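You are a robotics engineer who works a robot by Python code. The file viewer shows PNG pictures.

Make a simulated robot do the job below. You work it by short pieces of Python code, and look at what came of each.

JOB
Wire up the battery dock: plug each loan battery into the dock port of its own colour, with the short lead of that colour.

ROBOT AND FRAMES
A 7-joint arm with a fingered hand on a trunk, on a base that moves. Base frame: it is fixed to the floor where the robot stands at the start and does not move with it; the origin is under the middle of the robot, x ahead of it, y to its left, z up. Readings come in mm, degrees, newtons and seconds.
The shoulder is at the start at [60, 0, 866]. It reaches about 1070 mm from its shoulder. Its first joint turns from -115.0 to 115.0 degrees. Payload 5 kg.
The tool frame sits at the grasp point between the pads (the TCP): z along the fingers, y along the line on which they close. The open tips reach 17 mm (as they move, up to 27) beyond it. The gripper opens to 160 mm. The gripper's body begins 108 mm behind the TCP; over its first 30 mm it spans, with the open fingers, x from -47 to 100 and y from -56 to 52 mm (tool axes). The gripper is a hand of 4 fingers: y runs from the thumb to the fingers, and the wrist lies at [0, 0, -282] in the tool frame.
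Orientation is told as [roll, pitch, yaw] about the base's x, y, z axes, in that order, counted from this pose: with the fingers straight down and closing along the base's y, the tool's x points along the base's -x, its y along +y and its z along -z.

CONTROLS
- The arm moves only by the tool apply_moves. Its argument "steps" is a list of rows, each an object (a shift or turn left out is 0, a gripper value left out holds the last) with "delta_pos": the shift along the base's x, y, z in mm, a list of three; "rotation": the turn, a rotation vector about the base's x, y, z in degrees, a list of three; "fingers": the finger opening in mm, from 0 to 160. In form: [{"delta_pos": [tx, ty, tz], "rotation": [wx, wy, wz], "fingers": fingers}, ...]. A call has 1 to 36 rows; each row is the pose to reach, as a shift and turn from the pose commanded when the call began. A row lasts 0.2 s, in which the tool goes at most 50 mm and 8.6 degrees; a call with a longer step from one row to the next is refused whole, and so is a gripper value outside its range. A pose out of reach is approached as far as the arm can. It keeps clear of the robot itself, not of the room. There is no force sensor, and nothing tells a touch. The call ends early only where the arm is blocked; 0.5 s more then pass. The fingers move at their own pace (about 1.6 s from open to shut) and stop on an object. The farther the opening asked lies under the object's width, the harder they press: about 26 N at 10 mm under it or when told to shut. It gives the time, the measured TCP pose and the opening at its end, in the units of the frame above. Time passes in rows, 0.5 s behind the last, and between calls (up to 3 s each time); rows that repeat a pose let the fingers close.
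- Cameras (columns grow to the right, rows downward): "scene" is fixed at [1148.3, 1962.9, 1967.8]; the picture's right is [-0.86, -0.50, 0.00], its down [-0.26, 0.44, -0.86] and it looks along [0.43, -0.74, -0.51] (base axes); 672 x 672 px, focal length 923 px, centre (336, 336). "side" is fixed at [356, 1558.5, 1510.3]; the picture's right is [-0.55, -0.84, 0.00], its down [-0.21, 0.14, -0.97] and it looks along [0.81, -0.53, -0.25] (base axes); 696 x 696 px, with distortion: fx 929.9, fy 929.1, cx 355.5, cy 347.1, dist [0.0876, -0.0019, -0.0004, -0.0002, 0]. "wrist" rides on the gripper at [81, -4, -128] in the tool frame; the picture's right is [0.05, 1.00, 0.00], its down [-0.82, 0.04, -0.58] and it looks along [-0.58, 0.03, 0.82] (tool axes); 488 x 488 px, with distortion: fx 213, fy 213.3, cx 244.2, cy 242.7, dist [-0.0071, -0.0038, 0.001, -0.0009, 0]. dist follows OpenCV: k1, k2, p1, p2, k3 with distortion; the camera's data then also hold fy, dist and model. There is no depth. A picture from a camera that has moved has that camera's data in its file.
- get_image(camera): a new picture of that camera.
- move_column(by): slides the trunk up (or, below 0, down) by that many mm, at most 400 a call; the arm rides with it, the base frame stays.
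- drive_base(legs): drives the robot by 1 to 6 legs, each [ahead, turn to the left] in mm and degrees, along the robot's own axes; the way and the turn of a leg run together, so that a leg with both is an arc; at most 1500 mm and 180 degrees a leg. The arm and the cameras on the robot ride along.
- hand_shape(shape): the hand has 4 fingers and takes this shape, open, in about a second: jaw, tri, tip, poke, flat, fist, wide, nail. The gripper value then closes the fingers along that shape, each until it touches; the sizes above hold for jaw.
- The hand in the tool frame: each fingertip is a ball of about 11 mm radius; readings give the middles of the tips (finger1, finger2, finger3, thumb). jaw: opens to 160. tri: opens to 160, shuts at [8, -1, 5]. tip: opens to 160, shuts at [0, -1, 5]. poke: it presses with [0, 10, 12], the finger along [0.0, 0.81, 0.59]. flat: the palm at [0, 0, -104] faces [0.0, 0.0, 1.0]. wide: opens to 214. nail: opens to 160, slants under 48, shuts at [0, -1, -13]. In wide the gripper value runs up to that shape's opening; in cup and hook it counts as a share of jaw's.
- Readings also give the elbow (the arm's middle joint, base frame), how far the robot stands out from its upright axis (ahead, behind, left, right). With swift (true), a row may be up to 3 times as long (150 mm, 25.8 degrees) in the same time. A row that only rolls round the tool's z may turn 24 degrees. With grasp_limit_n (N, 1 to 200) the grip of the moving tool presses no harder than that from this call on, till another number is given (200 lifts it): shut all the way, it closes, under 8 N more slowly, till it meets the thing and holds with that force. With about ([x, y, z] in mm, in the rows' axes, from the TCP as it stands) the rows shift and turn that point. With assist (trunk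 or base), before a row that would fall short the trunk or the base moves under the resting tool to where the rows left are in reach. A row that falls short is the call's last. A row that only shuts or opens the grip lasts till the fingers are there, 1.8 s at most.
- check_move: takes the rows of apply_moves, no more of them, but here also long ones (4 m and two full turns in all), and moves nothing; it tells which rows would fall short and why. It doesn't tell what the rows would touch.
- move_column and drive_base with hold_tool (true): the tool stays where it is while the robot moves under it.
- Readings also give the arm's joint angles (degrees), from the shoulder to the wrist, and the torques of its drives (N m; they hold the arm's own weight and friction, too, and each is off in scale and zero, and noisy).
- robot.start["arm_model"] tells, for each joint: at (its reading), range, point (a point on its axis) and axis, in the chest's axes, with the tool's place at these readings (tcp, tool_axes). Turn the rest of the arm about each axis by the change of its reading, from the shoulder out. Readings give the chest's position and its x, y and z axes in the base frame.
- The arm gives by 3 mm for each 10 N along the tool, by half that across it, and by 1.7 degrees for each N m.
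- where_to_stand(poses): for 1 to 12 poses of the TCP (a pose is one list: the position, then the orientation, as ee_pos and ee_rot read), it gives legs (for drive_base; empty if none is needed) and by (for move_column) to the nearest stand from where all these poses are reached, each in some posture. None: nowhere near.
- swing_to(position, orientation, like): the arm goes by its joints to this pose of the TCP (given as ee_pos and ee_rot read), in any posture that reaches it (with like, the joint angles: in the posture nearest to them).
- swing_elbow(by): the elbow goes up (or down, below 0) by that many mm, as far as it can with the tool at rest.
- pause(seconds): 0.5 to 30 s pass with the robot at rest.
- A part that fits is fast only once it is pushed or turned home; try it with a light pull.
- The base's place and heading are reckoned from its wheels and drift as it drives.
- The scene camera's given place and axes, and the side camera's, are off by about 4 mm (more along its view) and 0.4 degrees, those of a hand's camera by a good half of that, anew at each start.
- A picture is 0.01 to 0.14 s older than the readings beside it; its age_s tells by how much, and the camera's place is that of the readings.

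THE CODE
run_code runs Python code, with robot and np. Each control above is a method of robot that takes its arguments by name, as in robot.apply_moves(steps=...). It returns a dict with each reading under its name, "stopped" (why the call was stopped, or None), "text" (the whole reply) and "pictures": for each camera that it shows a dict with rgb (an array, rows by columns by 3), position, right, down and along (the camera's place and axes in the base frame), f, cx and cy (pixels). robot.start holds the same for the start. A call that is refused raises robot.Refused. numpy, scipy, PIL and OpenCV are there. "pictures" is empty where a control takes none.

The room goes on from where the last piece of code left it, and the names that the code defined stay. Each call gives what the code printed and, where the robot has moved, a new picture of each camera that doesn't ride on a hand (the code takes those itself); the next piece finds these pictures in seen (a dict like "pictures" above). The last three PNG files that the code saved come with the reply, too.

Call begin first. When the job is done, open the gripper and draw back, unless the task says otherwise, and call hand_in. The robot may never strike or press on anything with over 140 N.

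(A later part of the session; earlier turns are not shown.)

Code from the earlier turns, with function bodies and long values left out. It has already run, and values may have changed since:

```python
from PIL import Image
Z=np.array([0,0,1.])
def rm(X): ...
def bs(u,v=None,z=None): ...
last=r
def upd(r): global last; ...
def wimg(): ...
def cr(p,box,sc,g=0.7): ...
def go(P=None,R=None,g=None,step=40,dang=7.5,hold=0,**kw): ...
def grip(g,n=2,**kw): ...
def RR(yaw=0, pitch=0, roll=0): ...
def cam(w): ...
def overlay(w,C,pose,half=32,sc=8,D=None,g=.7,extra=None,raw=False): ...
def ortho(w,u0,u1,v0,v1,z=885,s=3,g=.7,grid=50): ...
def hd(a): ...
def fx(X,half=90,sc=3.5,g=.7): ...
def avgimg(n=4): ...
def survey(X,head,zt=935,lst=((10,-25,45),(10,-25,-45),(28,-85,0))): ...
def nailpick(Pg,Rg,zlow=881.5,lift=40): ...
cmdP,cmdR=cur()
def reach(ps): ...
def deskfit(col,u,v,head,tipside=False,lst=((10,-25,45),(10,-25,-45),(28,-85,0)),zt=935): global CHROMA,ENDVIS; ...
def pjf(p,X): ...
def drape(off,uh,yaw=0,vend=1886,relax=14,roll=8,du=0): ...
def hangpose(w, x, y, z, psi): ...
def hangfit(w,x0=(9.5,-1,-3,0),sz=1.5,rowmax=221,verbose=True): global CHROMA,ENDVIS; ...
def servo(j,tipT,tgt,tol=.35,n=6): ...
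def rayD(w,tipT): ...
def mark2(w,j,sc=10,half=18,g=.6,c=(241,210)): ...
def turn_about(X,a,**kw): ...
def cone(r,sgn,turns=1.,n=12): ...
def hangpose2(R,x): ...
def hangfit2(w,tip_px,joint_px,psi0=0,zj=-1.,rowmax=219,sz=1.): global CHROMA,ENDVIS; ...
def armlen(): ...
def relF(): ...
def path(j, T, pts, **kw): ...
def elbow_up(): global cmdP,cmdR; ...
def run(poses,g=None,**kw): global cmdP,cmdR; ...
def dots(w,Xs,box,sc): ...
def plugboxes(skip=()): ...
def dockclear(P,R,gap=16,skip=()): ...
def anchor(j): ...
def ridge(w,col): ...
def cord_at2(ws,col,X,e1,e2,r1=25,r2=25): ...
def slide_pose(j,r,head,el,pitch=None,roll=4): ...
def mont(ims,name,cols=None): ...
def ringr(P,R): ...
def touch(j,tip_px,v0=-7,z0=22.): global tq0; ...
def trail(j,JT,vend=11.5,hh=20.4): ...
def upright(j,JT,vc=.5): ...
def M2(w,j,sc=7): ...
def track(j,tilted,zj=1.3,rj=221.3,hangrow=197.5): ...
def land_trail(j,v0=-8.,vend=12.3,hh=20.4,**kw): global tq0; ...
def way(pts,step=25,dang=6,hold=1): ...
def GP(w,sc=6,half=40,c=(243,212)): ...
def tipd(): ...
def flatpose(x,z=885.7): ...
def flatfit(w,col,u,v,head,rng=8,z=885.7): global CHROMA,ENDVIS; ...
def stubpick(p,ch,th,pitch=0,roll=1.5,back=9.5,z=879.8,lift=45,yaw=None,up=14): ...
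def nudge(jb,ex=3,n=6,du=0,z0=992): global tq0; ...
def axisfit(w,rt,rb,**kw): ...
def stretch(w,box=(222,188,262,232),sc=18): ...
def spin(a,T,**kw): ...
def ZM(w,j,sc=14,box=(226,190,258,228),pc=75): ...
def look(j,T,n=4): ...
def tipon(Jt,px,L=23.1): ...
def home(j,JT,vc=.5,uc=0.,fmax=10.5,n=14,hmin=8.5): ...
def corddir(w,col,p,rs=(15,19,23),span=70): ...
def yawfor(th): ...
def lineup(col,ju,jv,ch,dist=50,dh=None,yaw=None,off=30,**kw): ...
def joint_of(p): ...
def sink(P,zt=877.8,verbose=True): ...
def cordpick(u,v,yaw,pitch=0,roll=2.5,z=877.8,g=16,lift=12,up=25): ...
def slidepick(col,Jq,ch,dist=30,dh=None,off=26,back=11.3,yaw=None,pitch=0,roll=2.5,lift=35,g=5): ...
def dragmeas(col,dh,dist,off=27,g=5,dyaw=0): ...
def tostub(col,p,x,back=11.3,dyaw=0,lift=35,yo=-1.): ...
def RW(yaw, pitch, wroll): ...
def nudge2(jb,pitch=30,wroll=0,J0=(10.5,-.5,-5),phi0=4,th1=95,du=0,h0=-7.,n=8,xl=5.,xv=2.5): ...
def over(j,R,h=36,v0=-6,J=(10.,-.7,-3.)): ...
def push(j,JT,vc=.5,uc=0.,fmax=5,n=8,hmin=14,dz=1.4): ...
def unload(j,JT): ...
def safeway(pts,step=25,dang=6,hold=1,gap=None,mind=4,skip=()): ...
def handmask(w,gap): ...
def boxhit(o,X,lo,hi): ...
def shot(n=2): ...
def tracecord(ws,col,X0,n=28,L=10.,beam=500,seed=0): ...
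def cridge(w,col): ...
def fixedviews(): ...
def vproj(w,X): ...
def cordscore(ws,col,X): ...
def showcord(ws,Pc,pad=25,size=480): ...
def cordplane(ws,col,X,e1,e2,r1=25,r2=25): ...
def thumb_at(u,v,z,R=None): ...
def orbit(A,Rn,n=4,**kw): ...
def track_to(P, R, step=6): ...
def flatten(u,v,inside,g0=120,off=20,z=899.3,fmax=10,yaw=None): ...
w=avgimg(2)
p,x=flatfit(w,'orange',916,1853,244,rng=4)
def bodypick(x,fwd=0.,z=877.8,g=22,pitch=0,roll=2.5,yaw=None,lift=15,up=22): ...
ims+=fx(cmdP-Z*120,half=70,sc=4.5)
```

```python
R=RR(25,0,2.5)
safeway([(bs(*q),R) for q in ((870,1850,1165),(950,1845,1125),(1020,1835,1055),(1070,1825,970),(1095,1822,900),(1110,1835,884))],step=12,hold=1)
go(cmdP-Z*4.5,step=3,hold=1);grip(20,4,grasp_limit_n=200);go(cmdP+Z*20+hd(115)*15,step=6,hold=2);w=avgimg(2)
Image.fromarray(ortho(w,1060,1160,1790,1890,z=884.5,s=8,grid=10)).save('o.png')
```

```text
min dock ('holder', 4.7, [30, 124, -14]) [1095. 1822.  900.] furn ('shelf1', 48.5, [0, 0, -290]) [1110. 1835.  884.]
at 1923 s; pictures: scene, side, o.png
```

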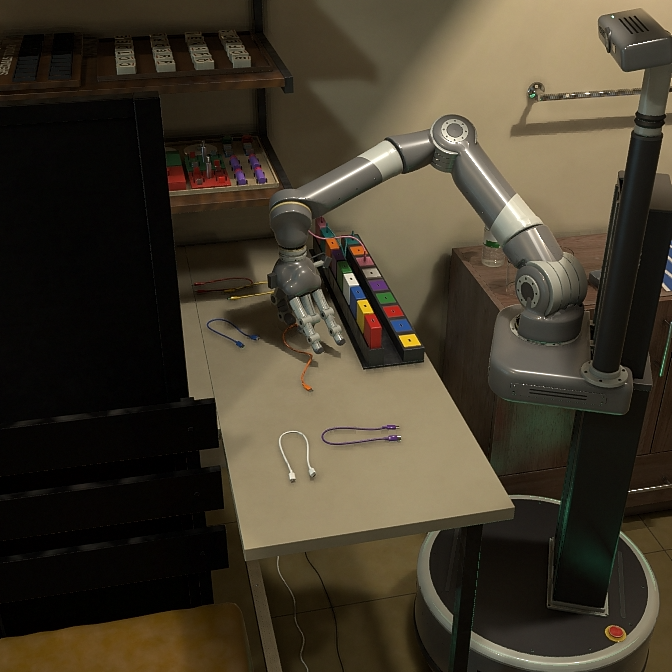

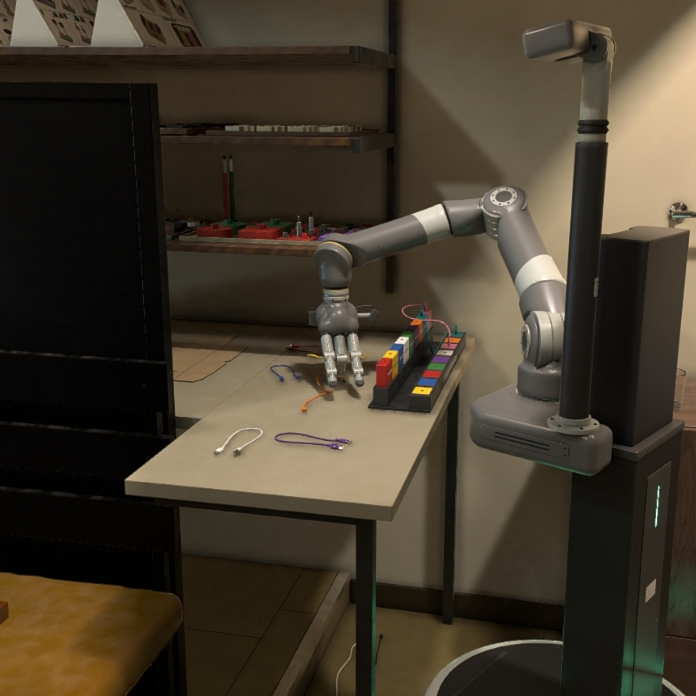

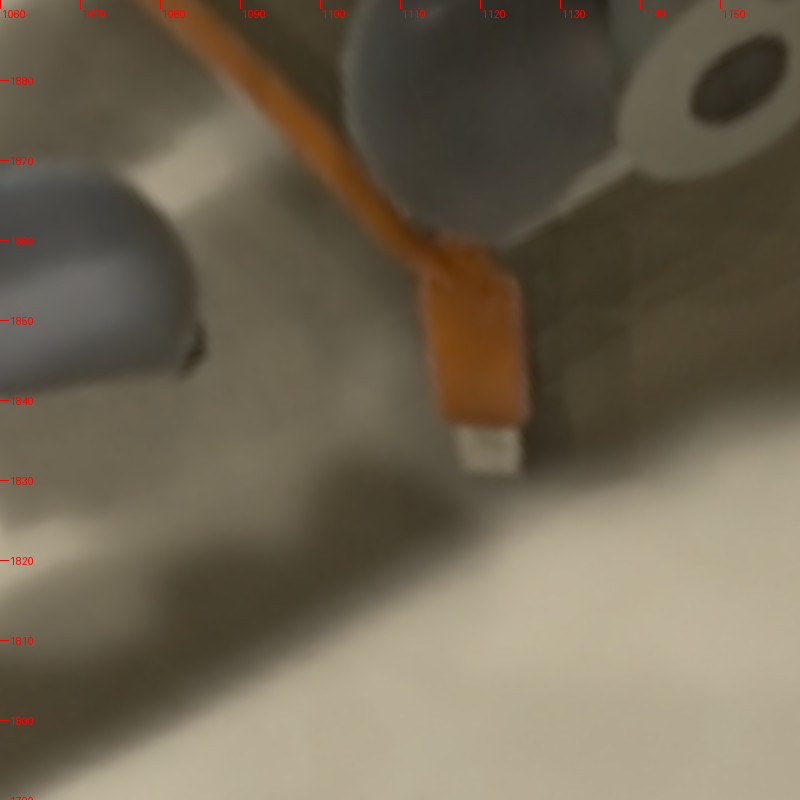

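```python
go(bs(1085,1905,925),RR(20,0,0),hold=2);w=avgimg(2);a=ortho(w,1070,1150,1810,1890,z=884.5,s=9,grid=10)
go(bs(1110,1885,915),RR(-45,0,0),hold=2);w=avgimg(2);b=ortho(w,1070,1150,1810,1890,z=884.5,s=9,grid=10);mont([a,b],'a.png')
go(bs(1000,1945,1010),RR(0,0,0),hold=2);w=wimg();Image.fromarray(ortho(w,840,1170,1760,1980,z=884.3,s=4)).save('o.png')
```

```text
at 1929 s; pictures: scene, side, a.png, o.png
```

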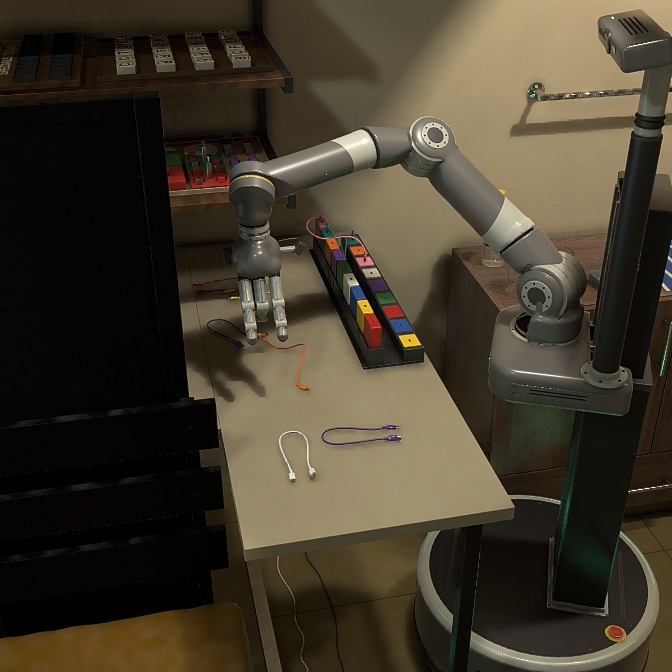

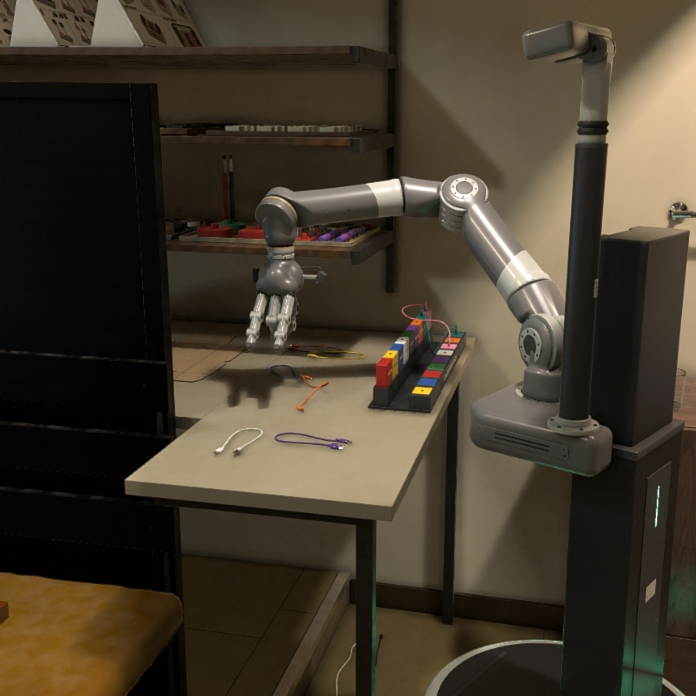

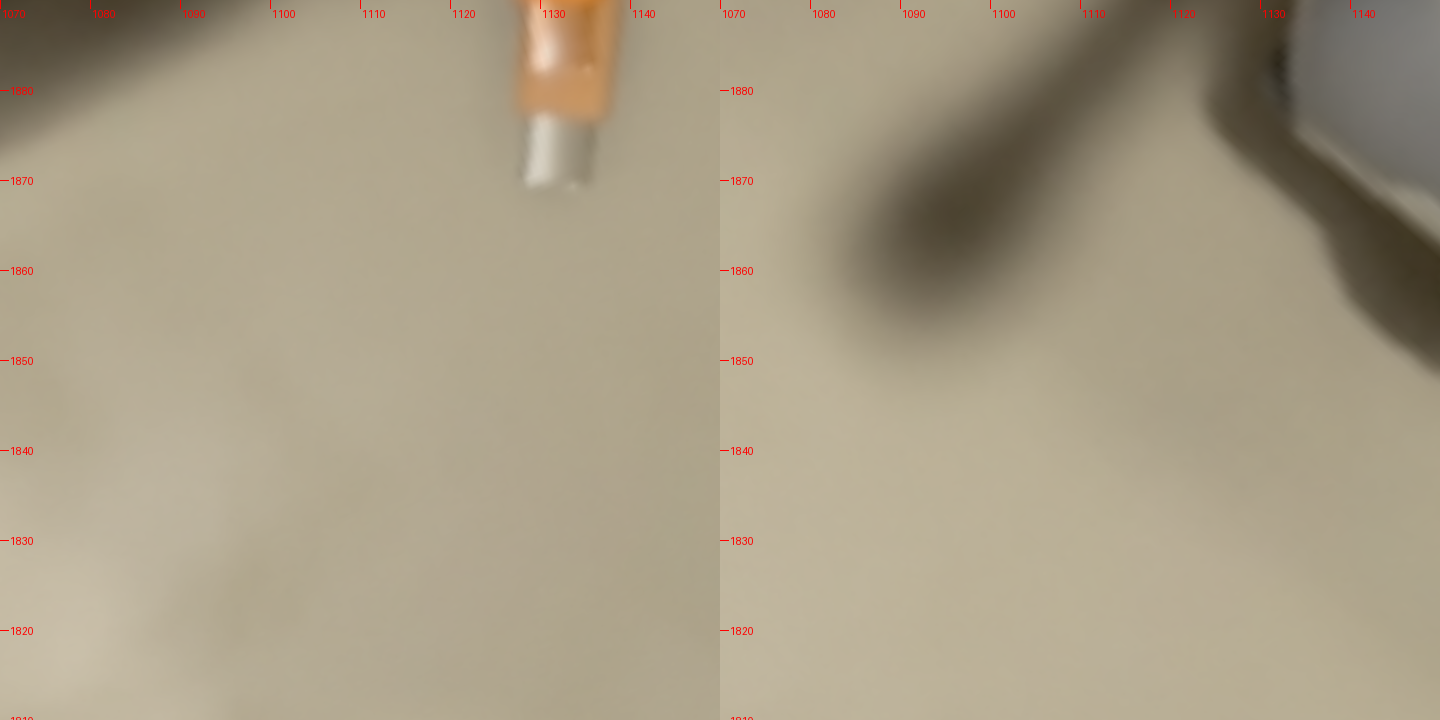

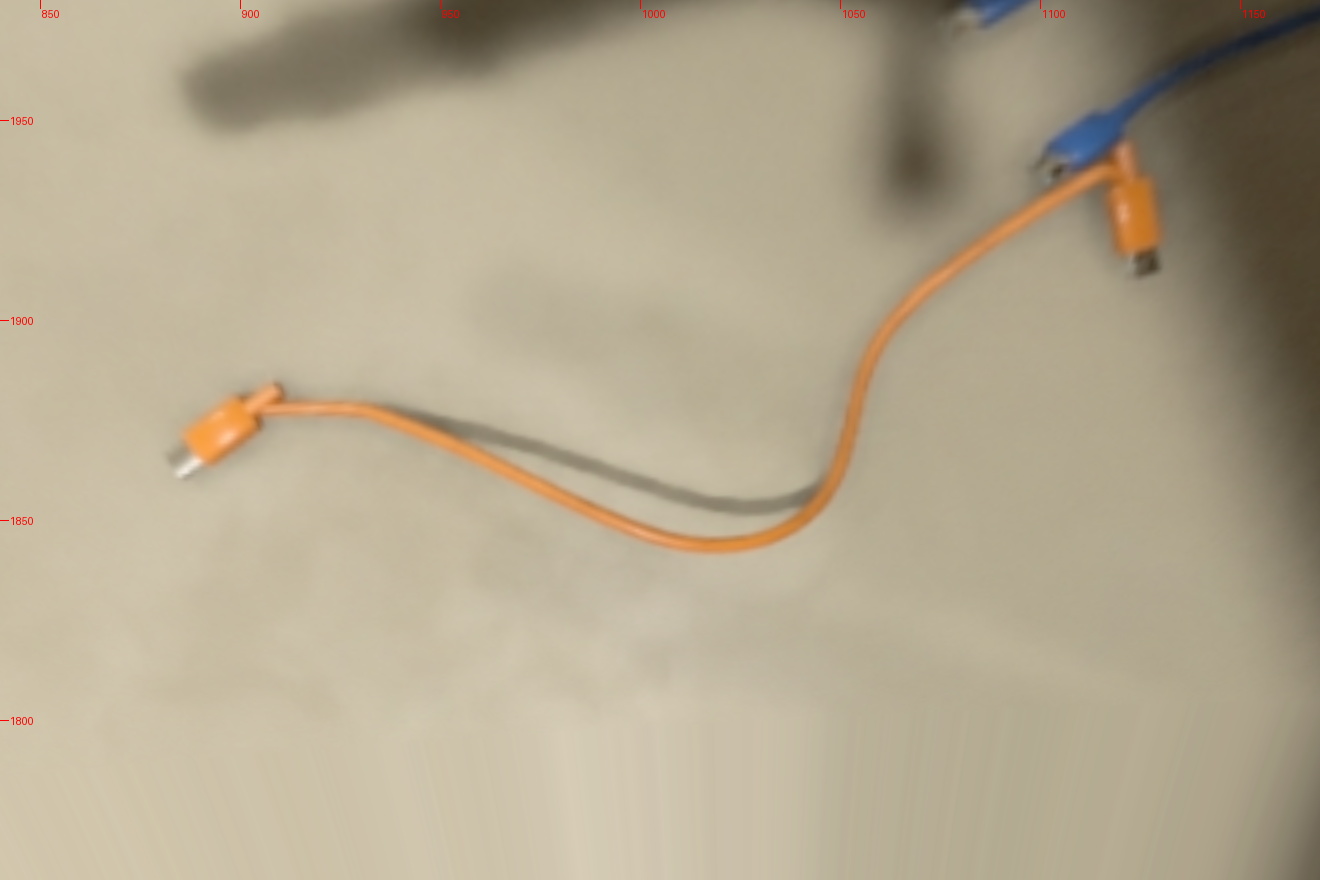

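```python
go(bs(1110,1975,935),RR(0,0,0),hold=2);w=avgimg(3);a=ortho(w,1060,1150,1880,1970,z=884.5,s=9,grid=10)
go(bs(1135,1965,935),RR(-50,0,0),hold=2);w=avgimg(3);b=ortho(w,1060,1150,1880,1970,z=884.5,s=9,grid=10);mont([a,b],'a.png')
```

```text
at 1933 s; pictures: scene, side, a.png
```

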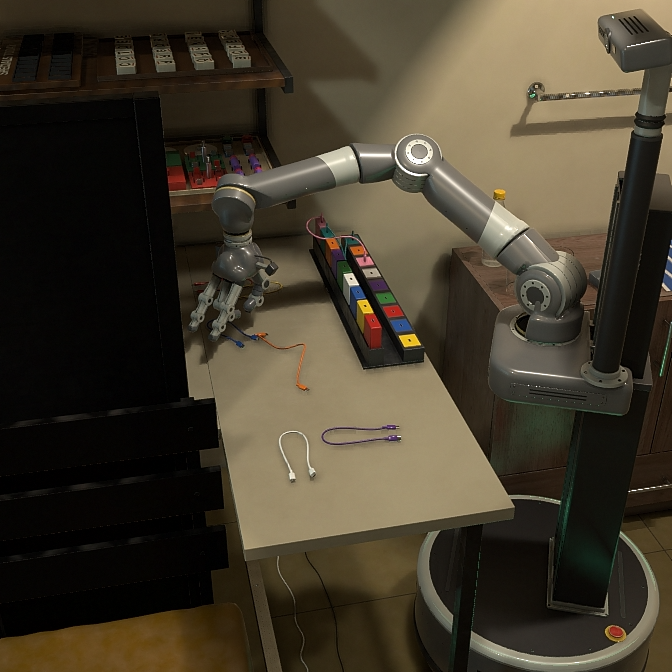

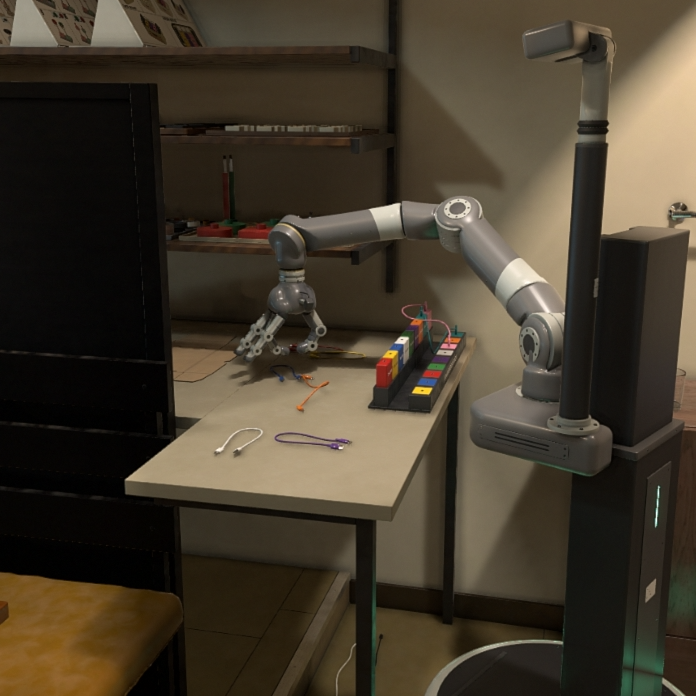

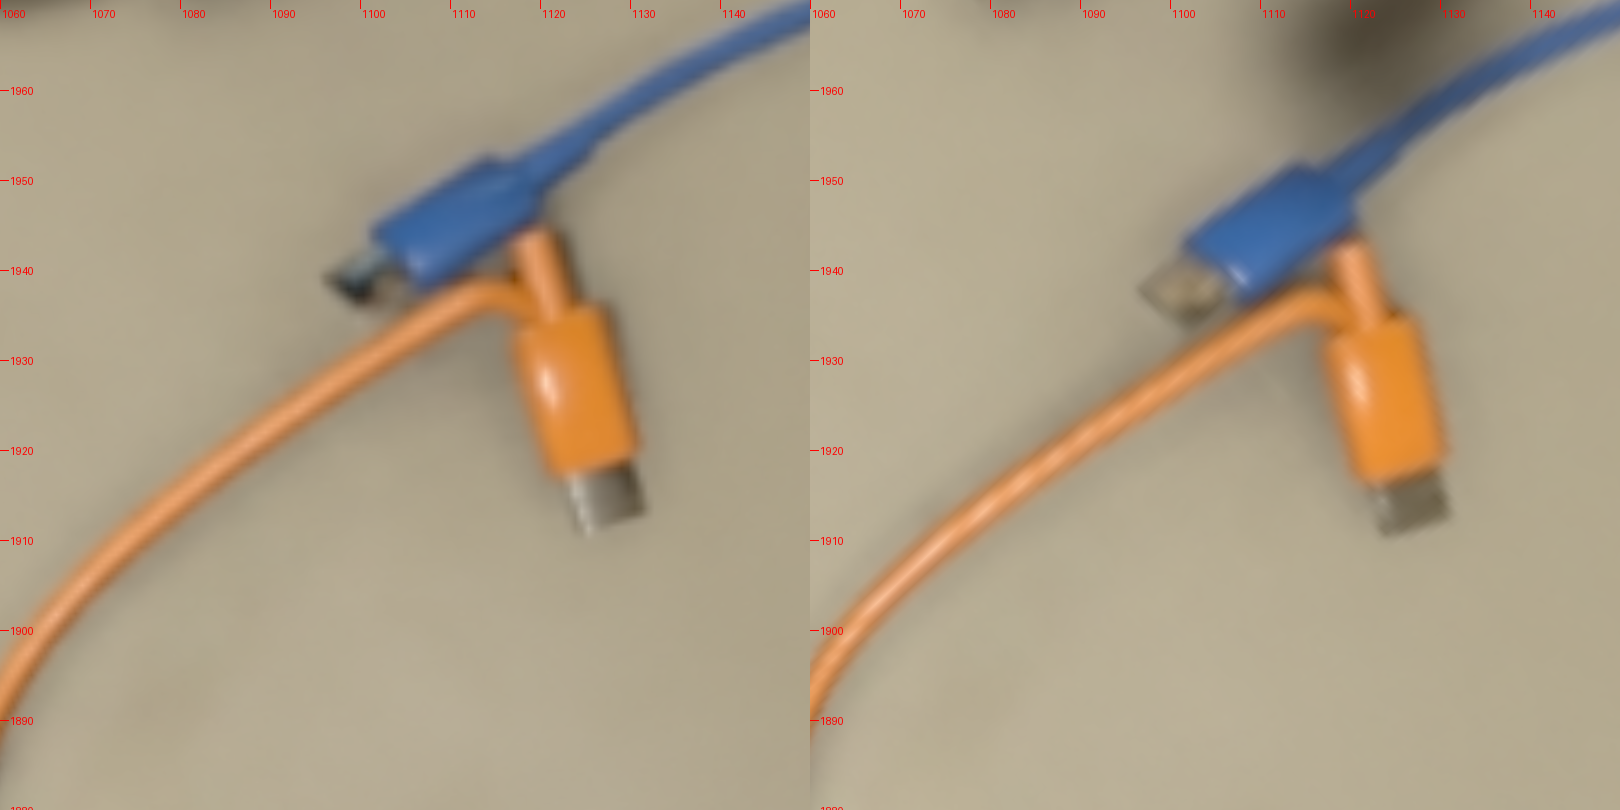

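```python
ims=cordpick(1089,1920.5,-56,lift=4)
R=RR(-80,0,2.5);z=rm(cmdP)[2]
way([(bs(1050,1885,z),RR(-66,0,2.5)),(bs(1020,1875,z),R),(bs(1000,1888,z),R),(bs(980,1918,z),R)],step=6,hold=1)
def letgo(g=18,up=30):
    Q=cmdP.copy();Q[2]=878.6;go(Q,step=3,hold=1);grip(5,3,grasp_limit_n=200);grip(g,3);go(cmdP+Z*up,step=6,hold=1)
letgo();ims.append(cr(wimg(),(164,130,324,290),3));mont(ims[1:],'a.png')
go(bs(985,1935,935),RR(20,0,0),hold=2);w=avgimg(3);Image.fromarray(ortho(w,950,1060,1850,1950,z=884.5,s=9,grid=10)).save('o.png')
```

```text
sunk [1090.04 1919.73  878.4 ] cmd [1088.77 1919.53  877.8 ] tq -23.44
shut 20.0 [1090.11 1919.81  878.7 ] -22.72
at 1954 s; pictures: scene, side, a.png, o.png
```

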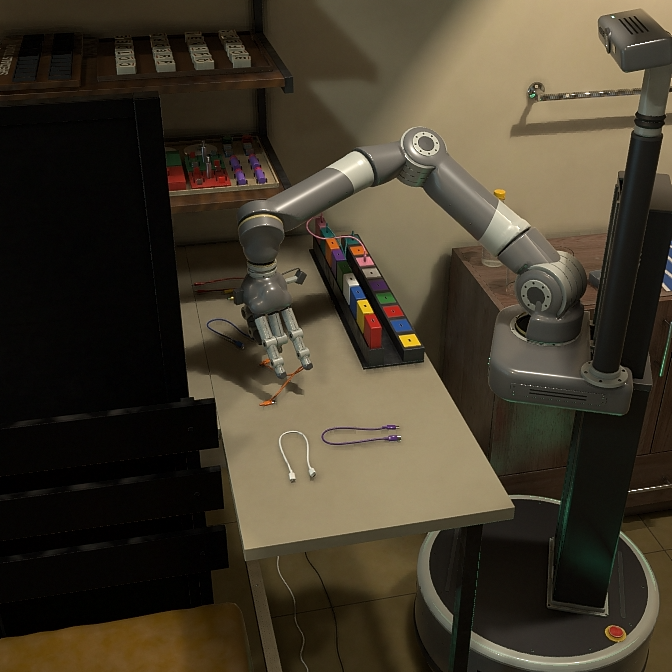

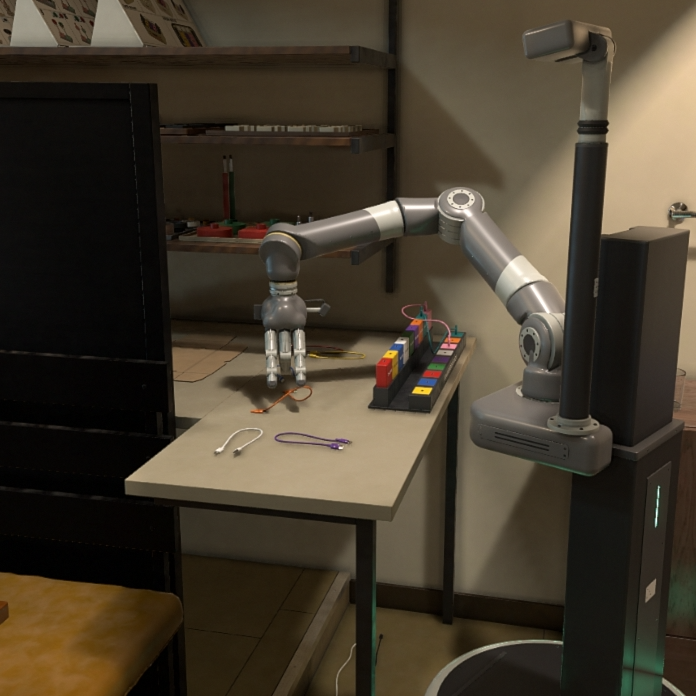

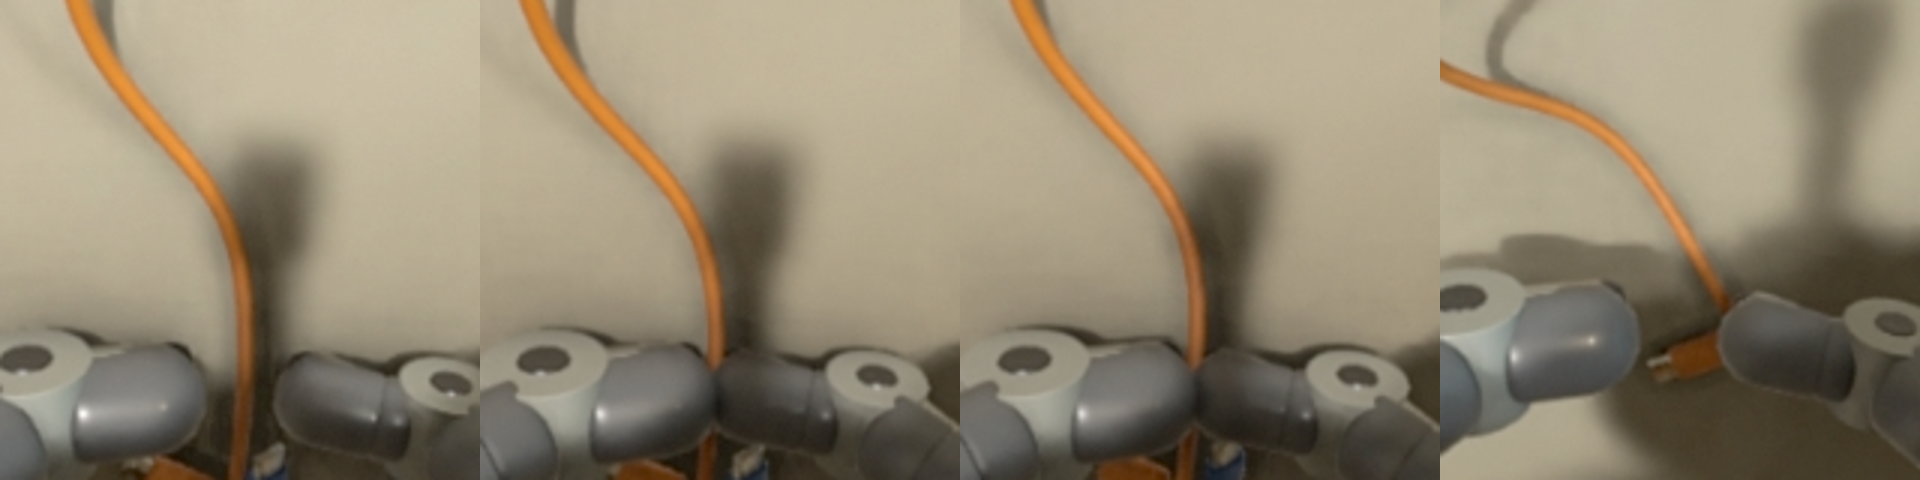

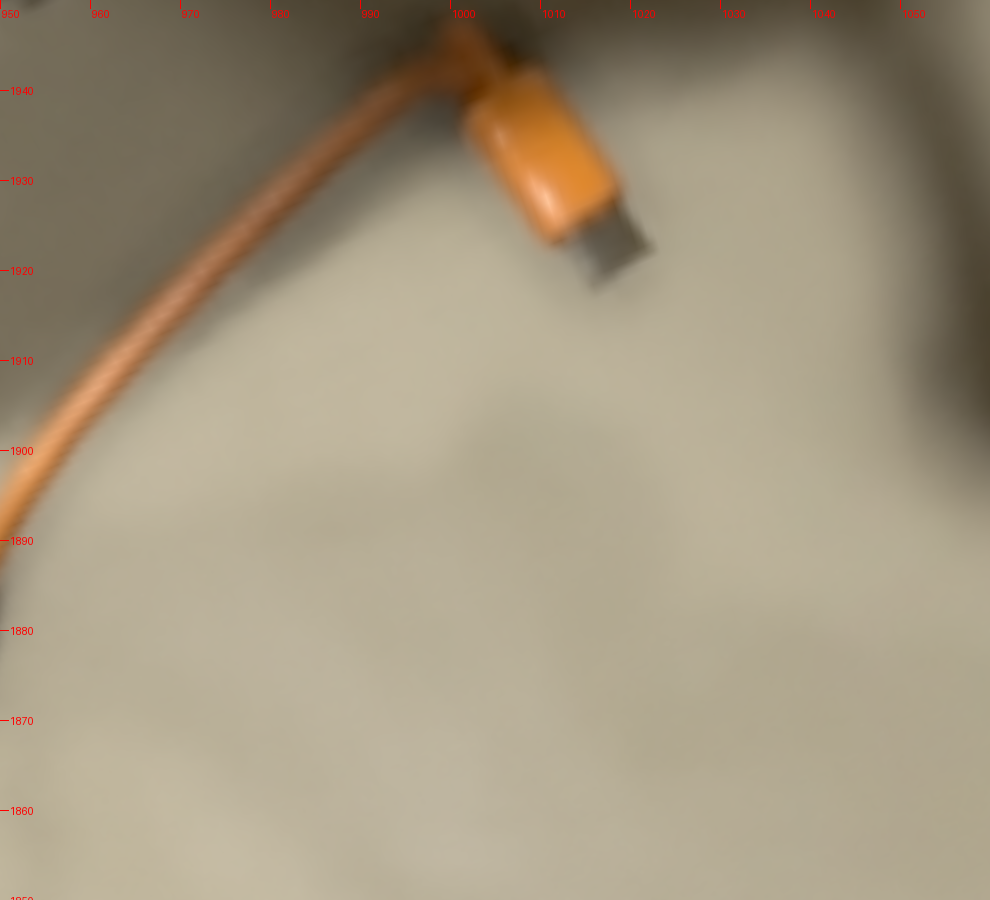

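```python
ims=[]
for yaw,pi in ((50,0),(-20,15),(-100,15)):
    R=RR(yaw,pi,0);P=bs(1003,1941,912)+hd(yaw+90)*(25+pi*.3);go(P,R,hold=2);w=avgimg(3);ims.append(ortho(w,970,1035,1905,1970,z=884.5,s=10,grid=10))
mont(ims,'a.png')
```

```text
at 1961 s; pictures: scene, side, a.png
```

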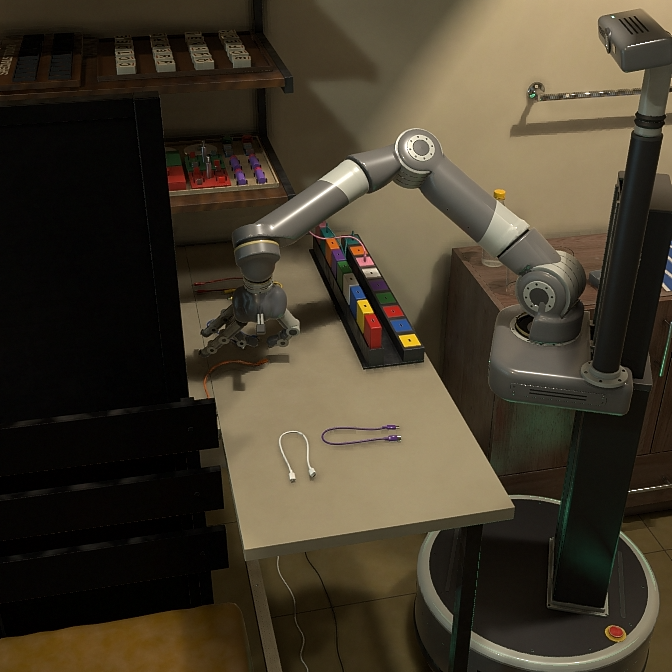

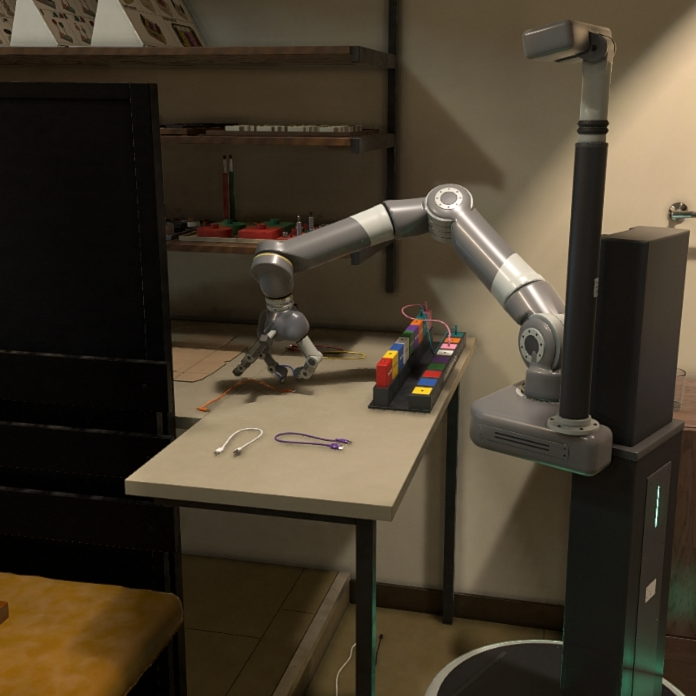

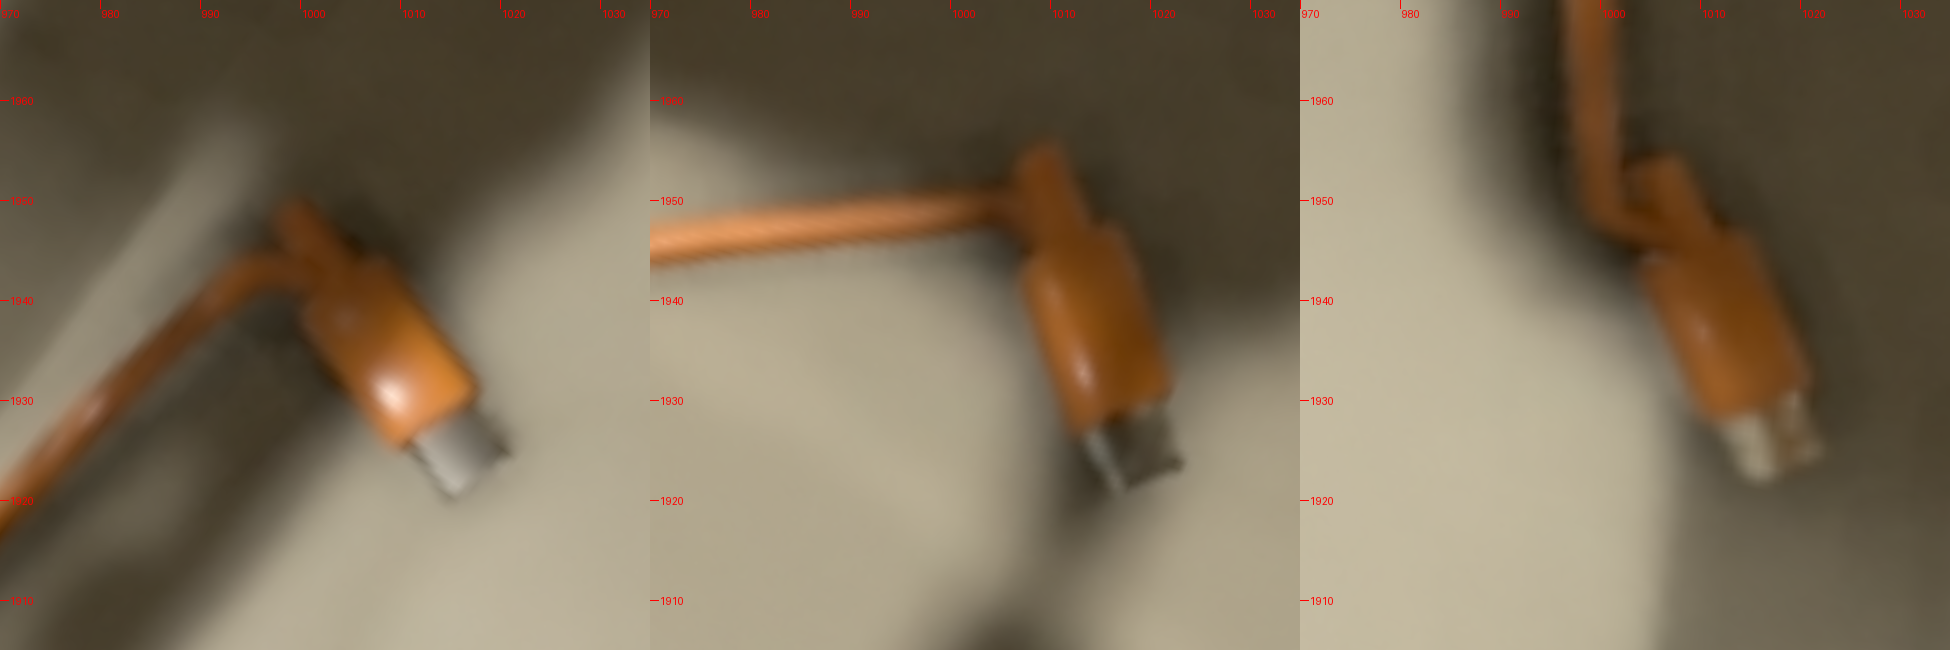

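```python
mont(fx(bs(930,2010,890),half=65,sc=6)+[cr(wimg(),(150,60,488,398),2.3)],'b.png',2)
```

```text
at 1961 s; pictures: b.png
```

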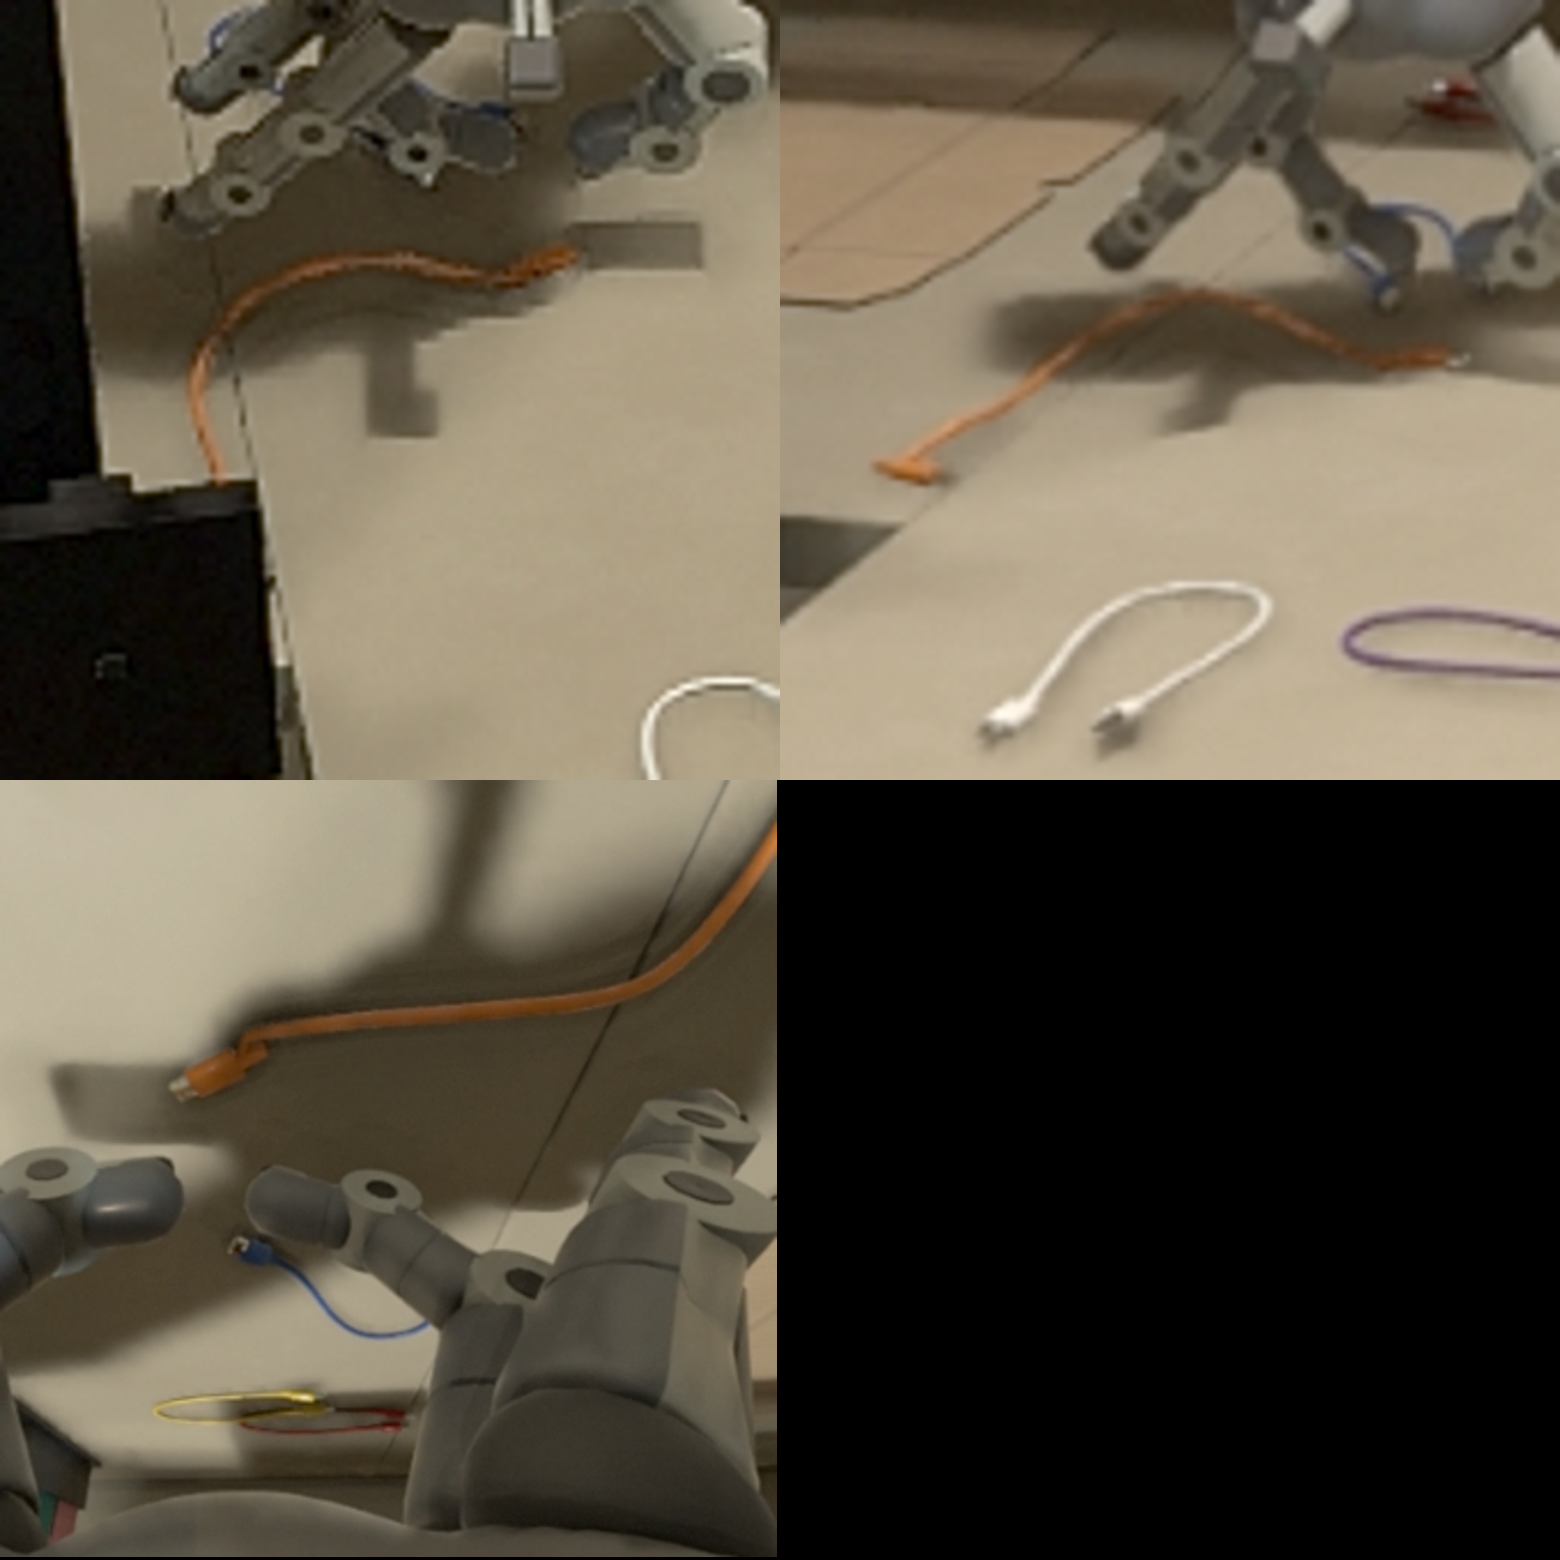

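```python
go(cmdP+Z*90,step=15);way([(bs(1000,1965,1000),RR(25,0,2.5)),(bs(1000,1965,935),RR(25,0,2.5))],hold=2);w=avgimg(2)
p,x=flatfit(w,'orange',1013,1937,295,rng=8);mont([overlay(w,cam(w),p,half=40,sc=6)],'a.png')
```

```text
coarse 0.95 [1014.41 1937.05  885.7 ] 305.0
flat [1013.78 1937.61  292.42] 52.5
at 1968 s; pictures: scene, side, a.png
```

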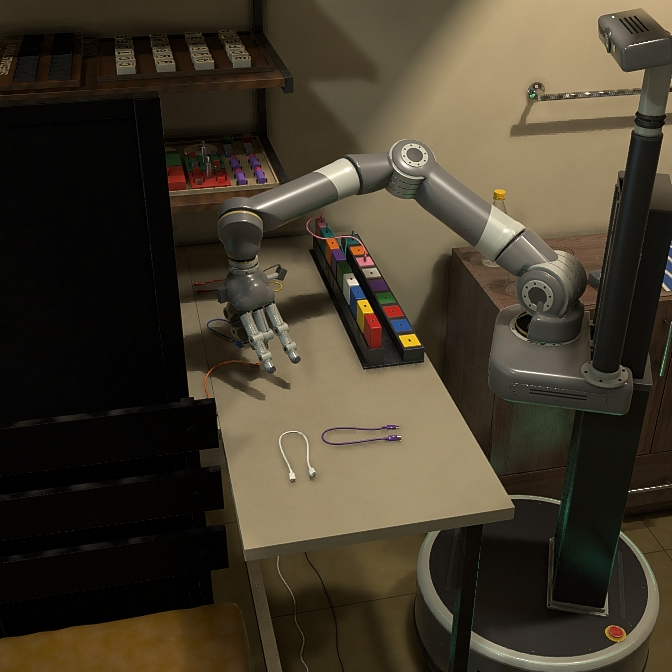

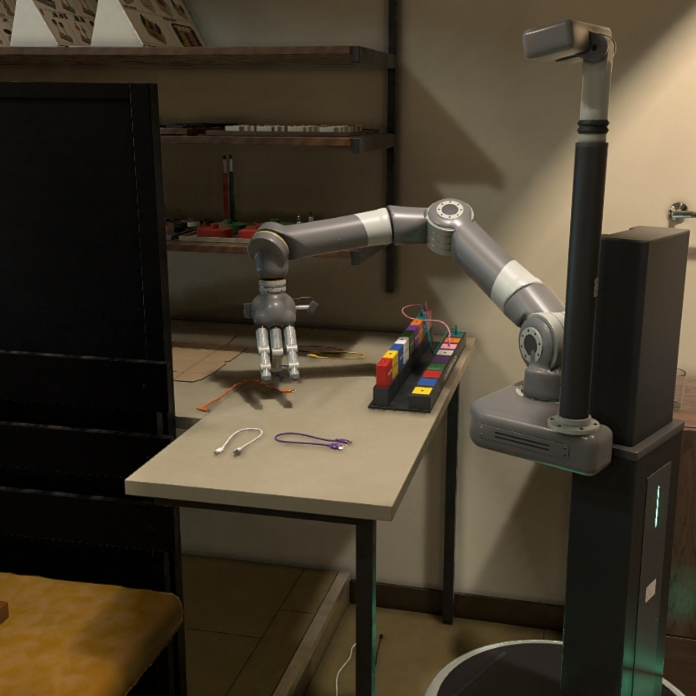

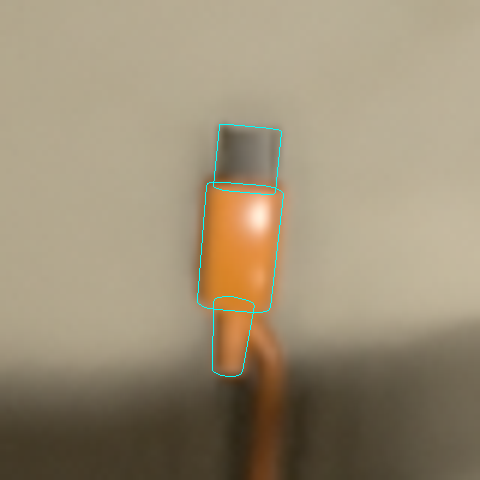

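```python
ims=bodypick(x,fwd=1.);mont(ims,'a.png');assert tipd()>23
R=RR(-110,0,2.5)
way([(bs(1030,1900,960),cmdR),(bs(1010,1880,1080),RR(0,0,2.5)),(bs(1010,1860,1200),RR(-20,0,2.5)),(bs(1085,1835,1200),R)],step=14,hold=8)
print(tipd(),last['joint angles']);mont(fx(cmdP-Z*150,half=70,sc=4.5),'b.png')
```

```text
sunk [1013.28 1936.73  877.7 ] cmd [1013.09 1935.84  877.8 ] tq -23.07
shut 26.8 [1012.44 1936.42  879.1 ] -23.35
27.5 [46.6, 25.9, 74.2, 76.4, -63.1, 114.1, -19.3]
at 1985 s; pictures: scene, side, a.png, b.png
```

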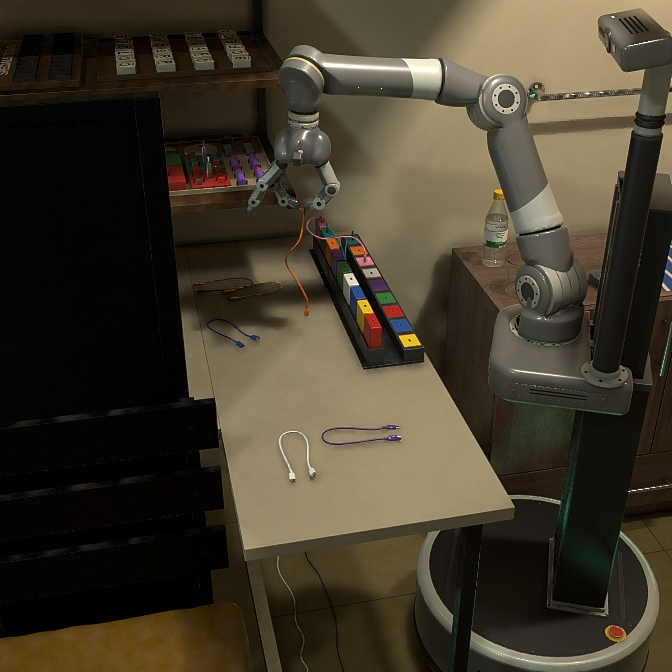

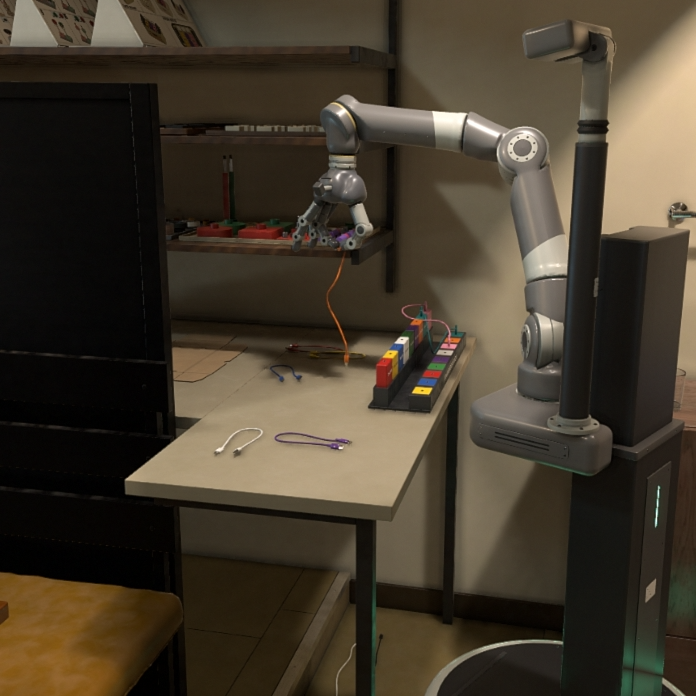

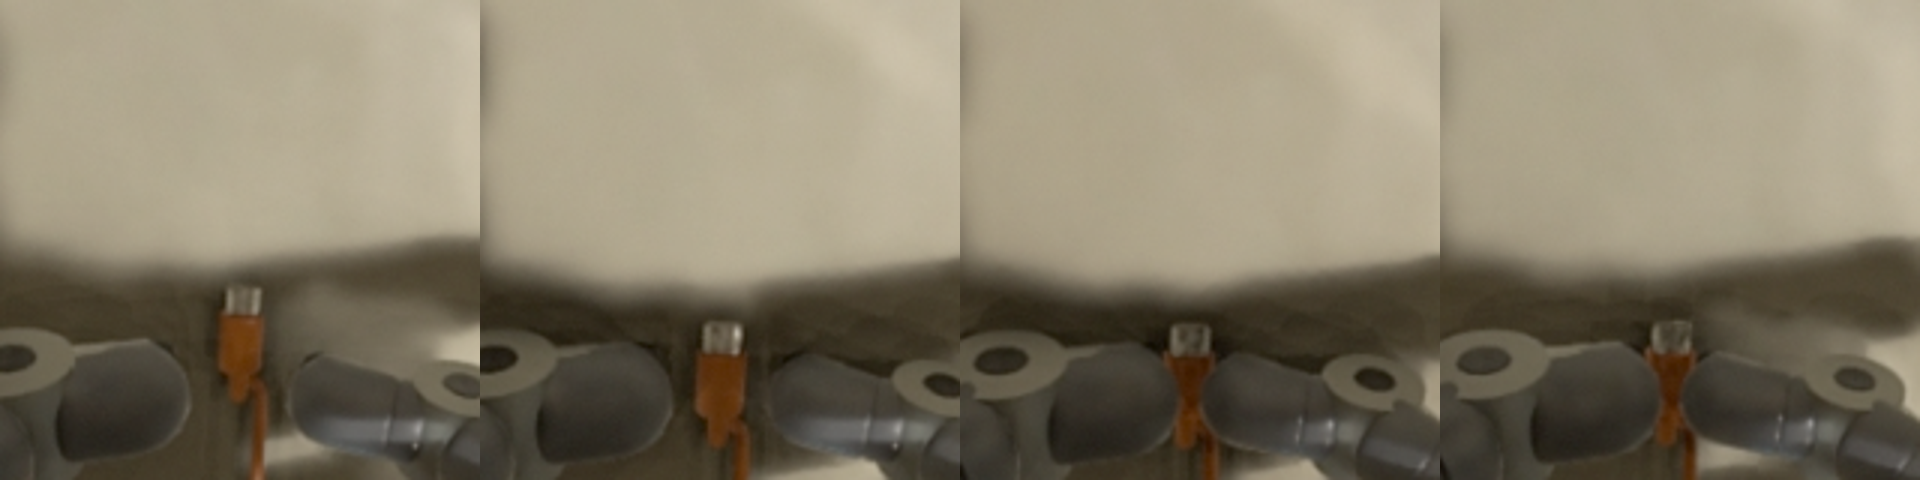

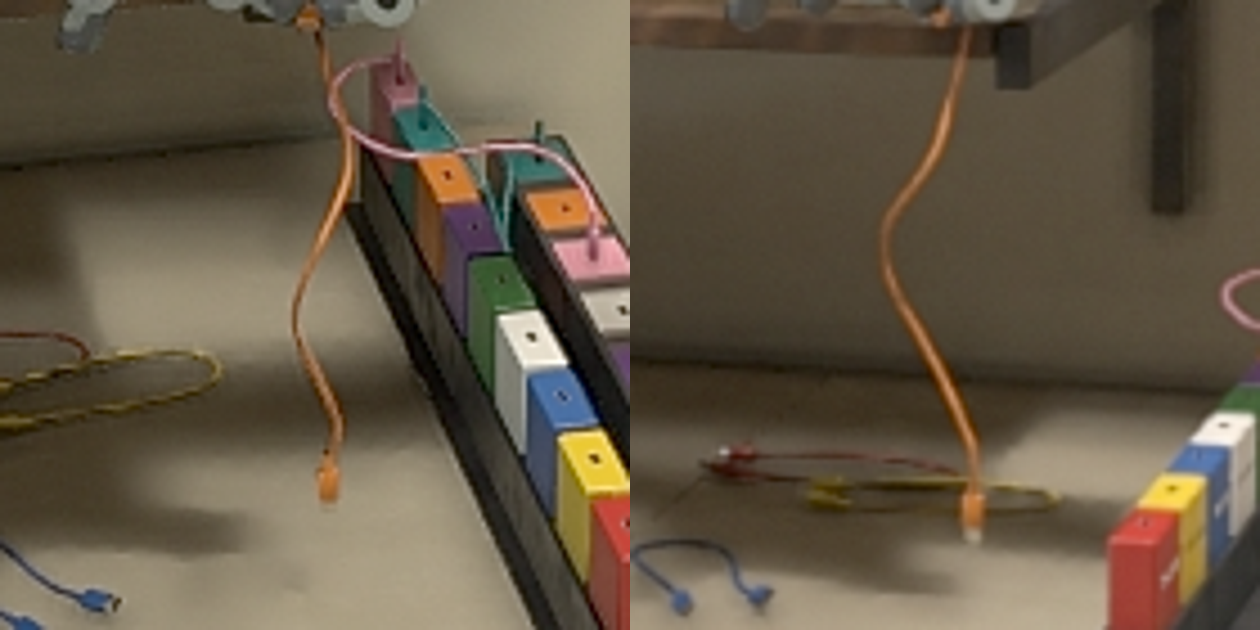

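```python
B0=bs(1095,1832,0);pts=[(B0+hd(160)*d+Z*z,R) for d,z in ((15,1172),(50,1150),(120,1115),(190,1050),(240,970),(265,905),(295,884))]
safeway(pts,step=12,hold=1);letgo(24,12);ims=[cr(wimg(),(164,130,324,290),3)];go(cmdP+Z*25,step=6,hold=1);ims.append(cr(wimg(),(164,130,324,290),3));mont(ims,'a.png')
go(cmdP+Z*80,step=15);go(bs(990,1960,1010),RR(0,0,0),hold=2);w=wimg();Image.fromarray(ortho(w,780,1140,1770,2000,z=884.3,s=4)).save('o.png')
```

```text
min dock ('bats', 145.0, [0, -61, -47]) [ 892.97 1905.53 1010.  ] furn ('panel', 35.4, [30, 124, -14]) [ 817.79 1932.9   884.  ]
at 2006 s; pictures: scene, side, a.png, o.png
```

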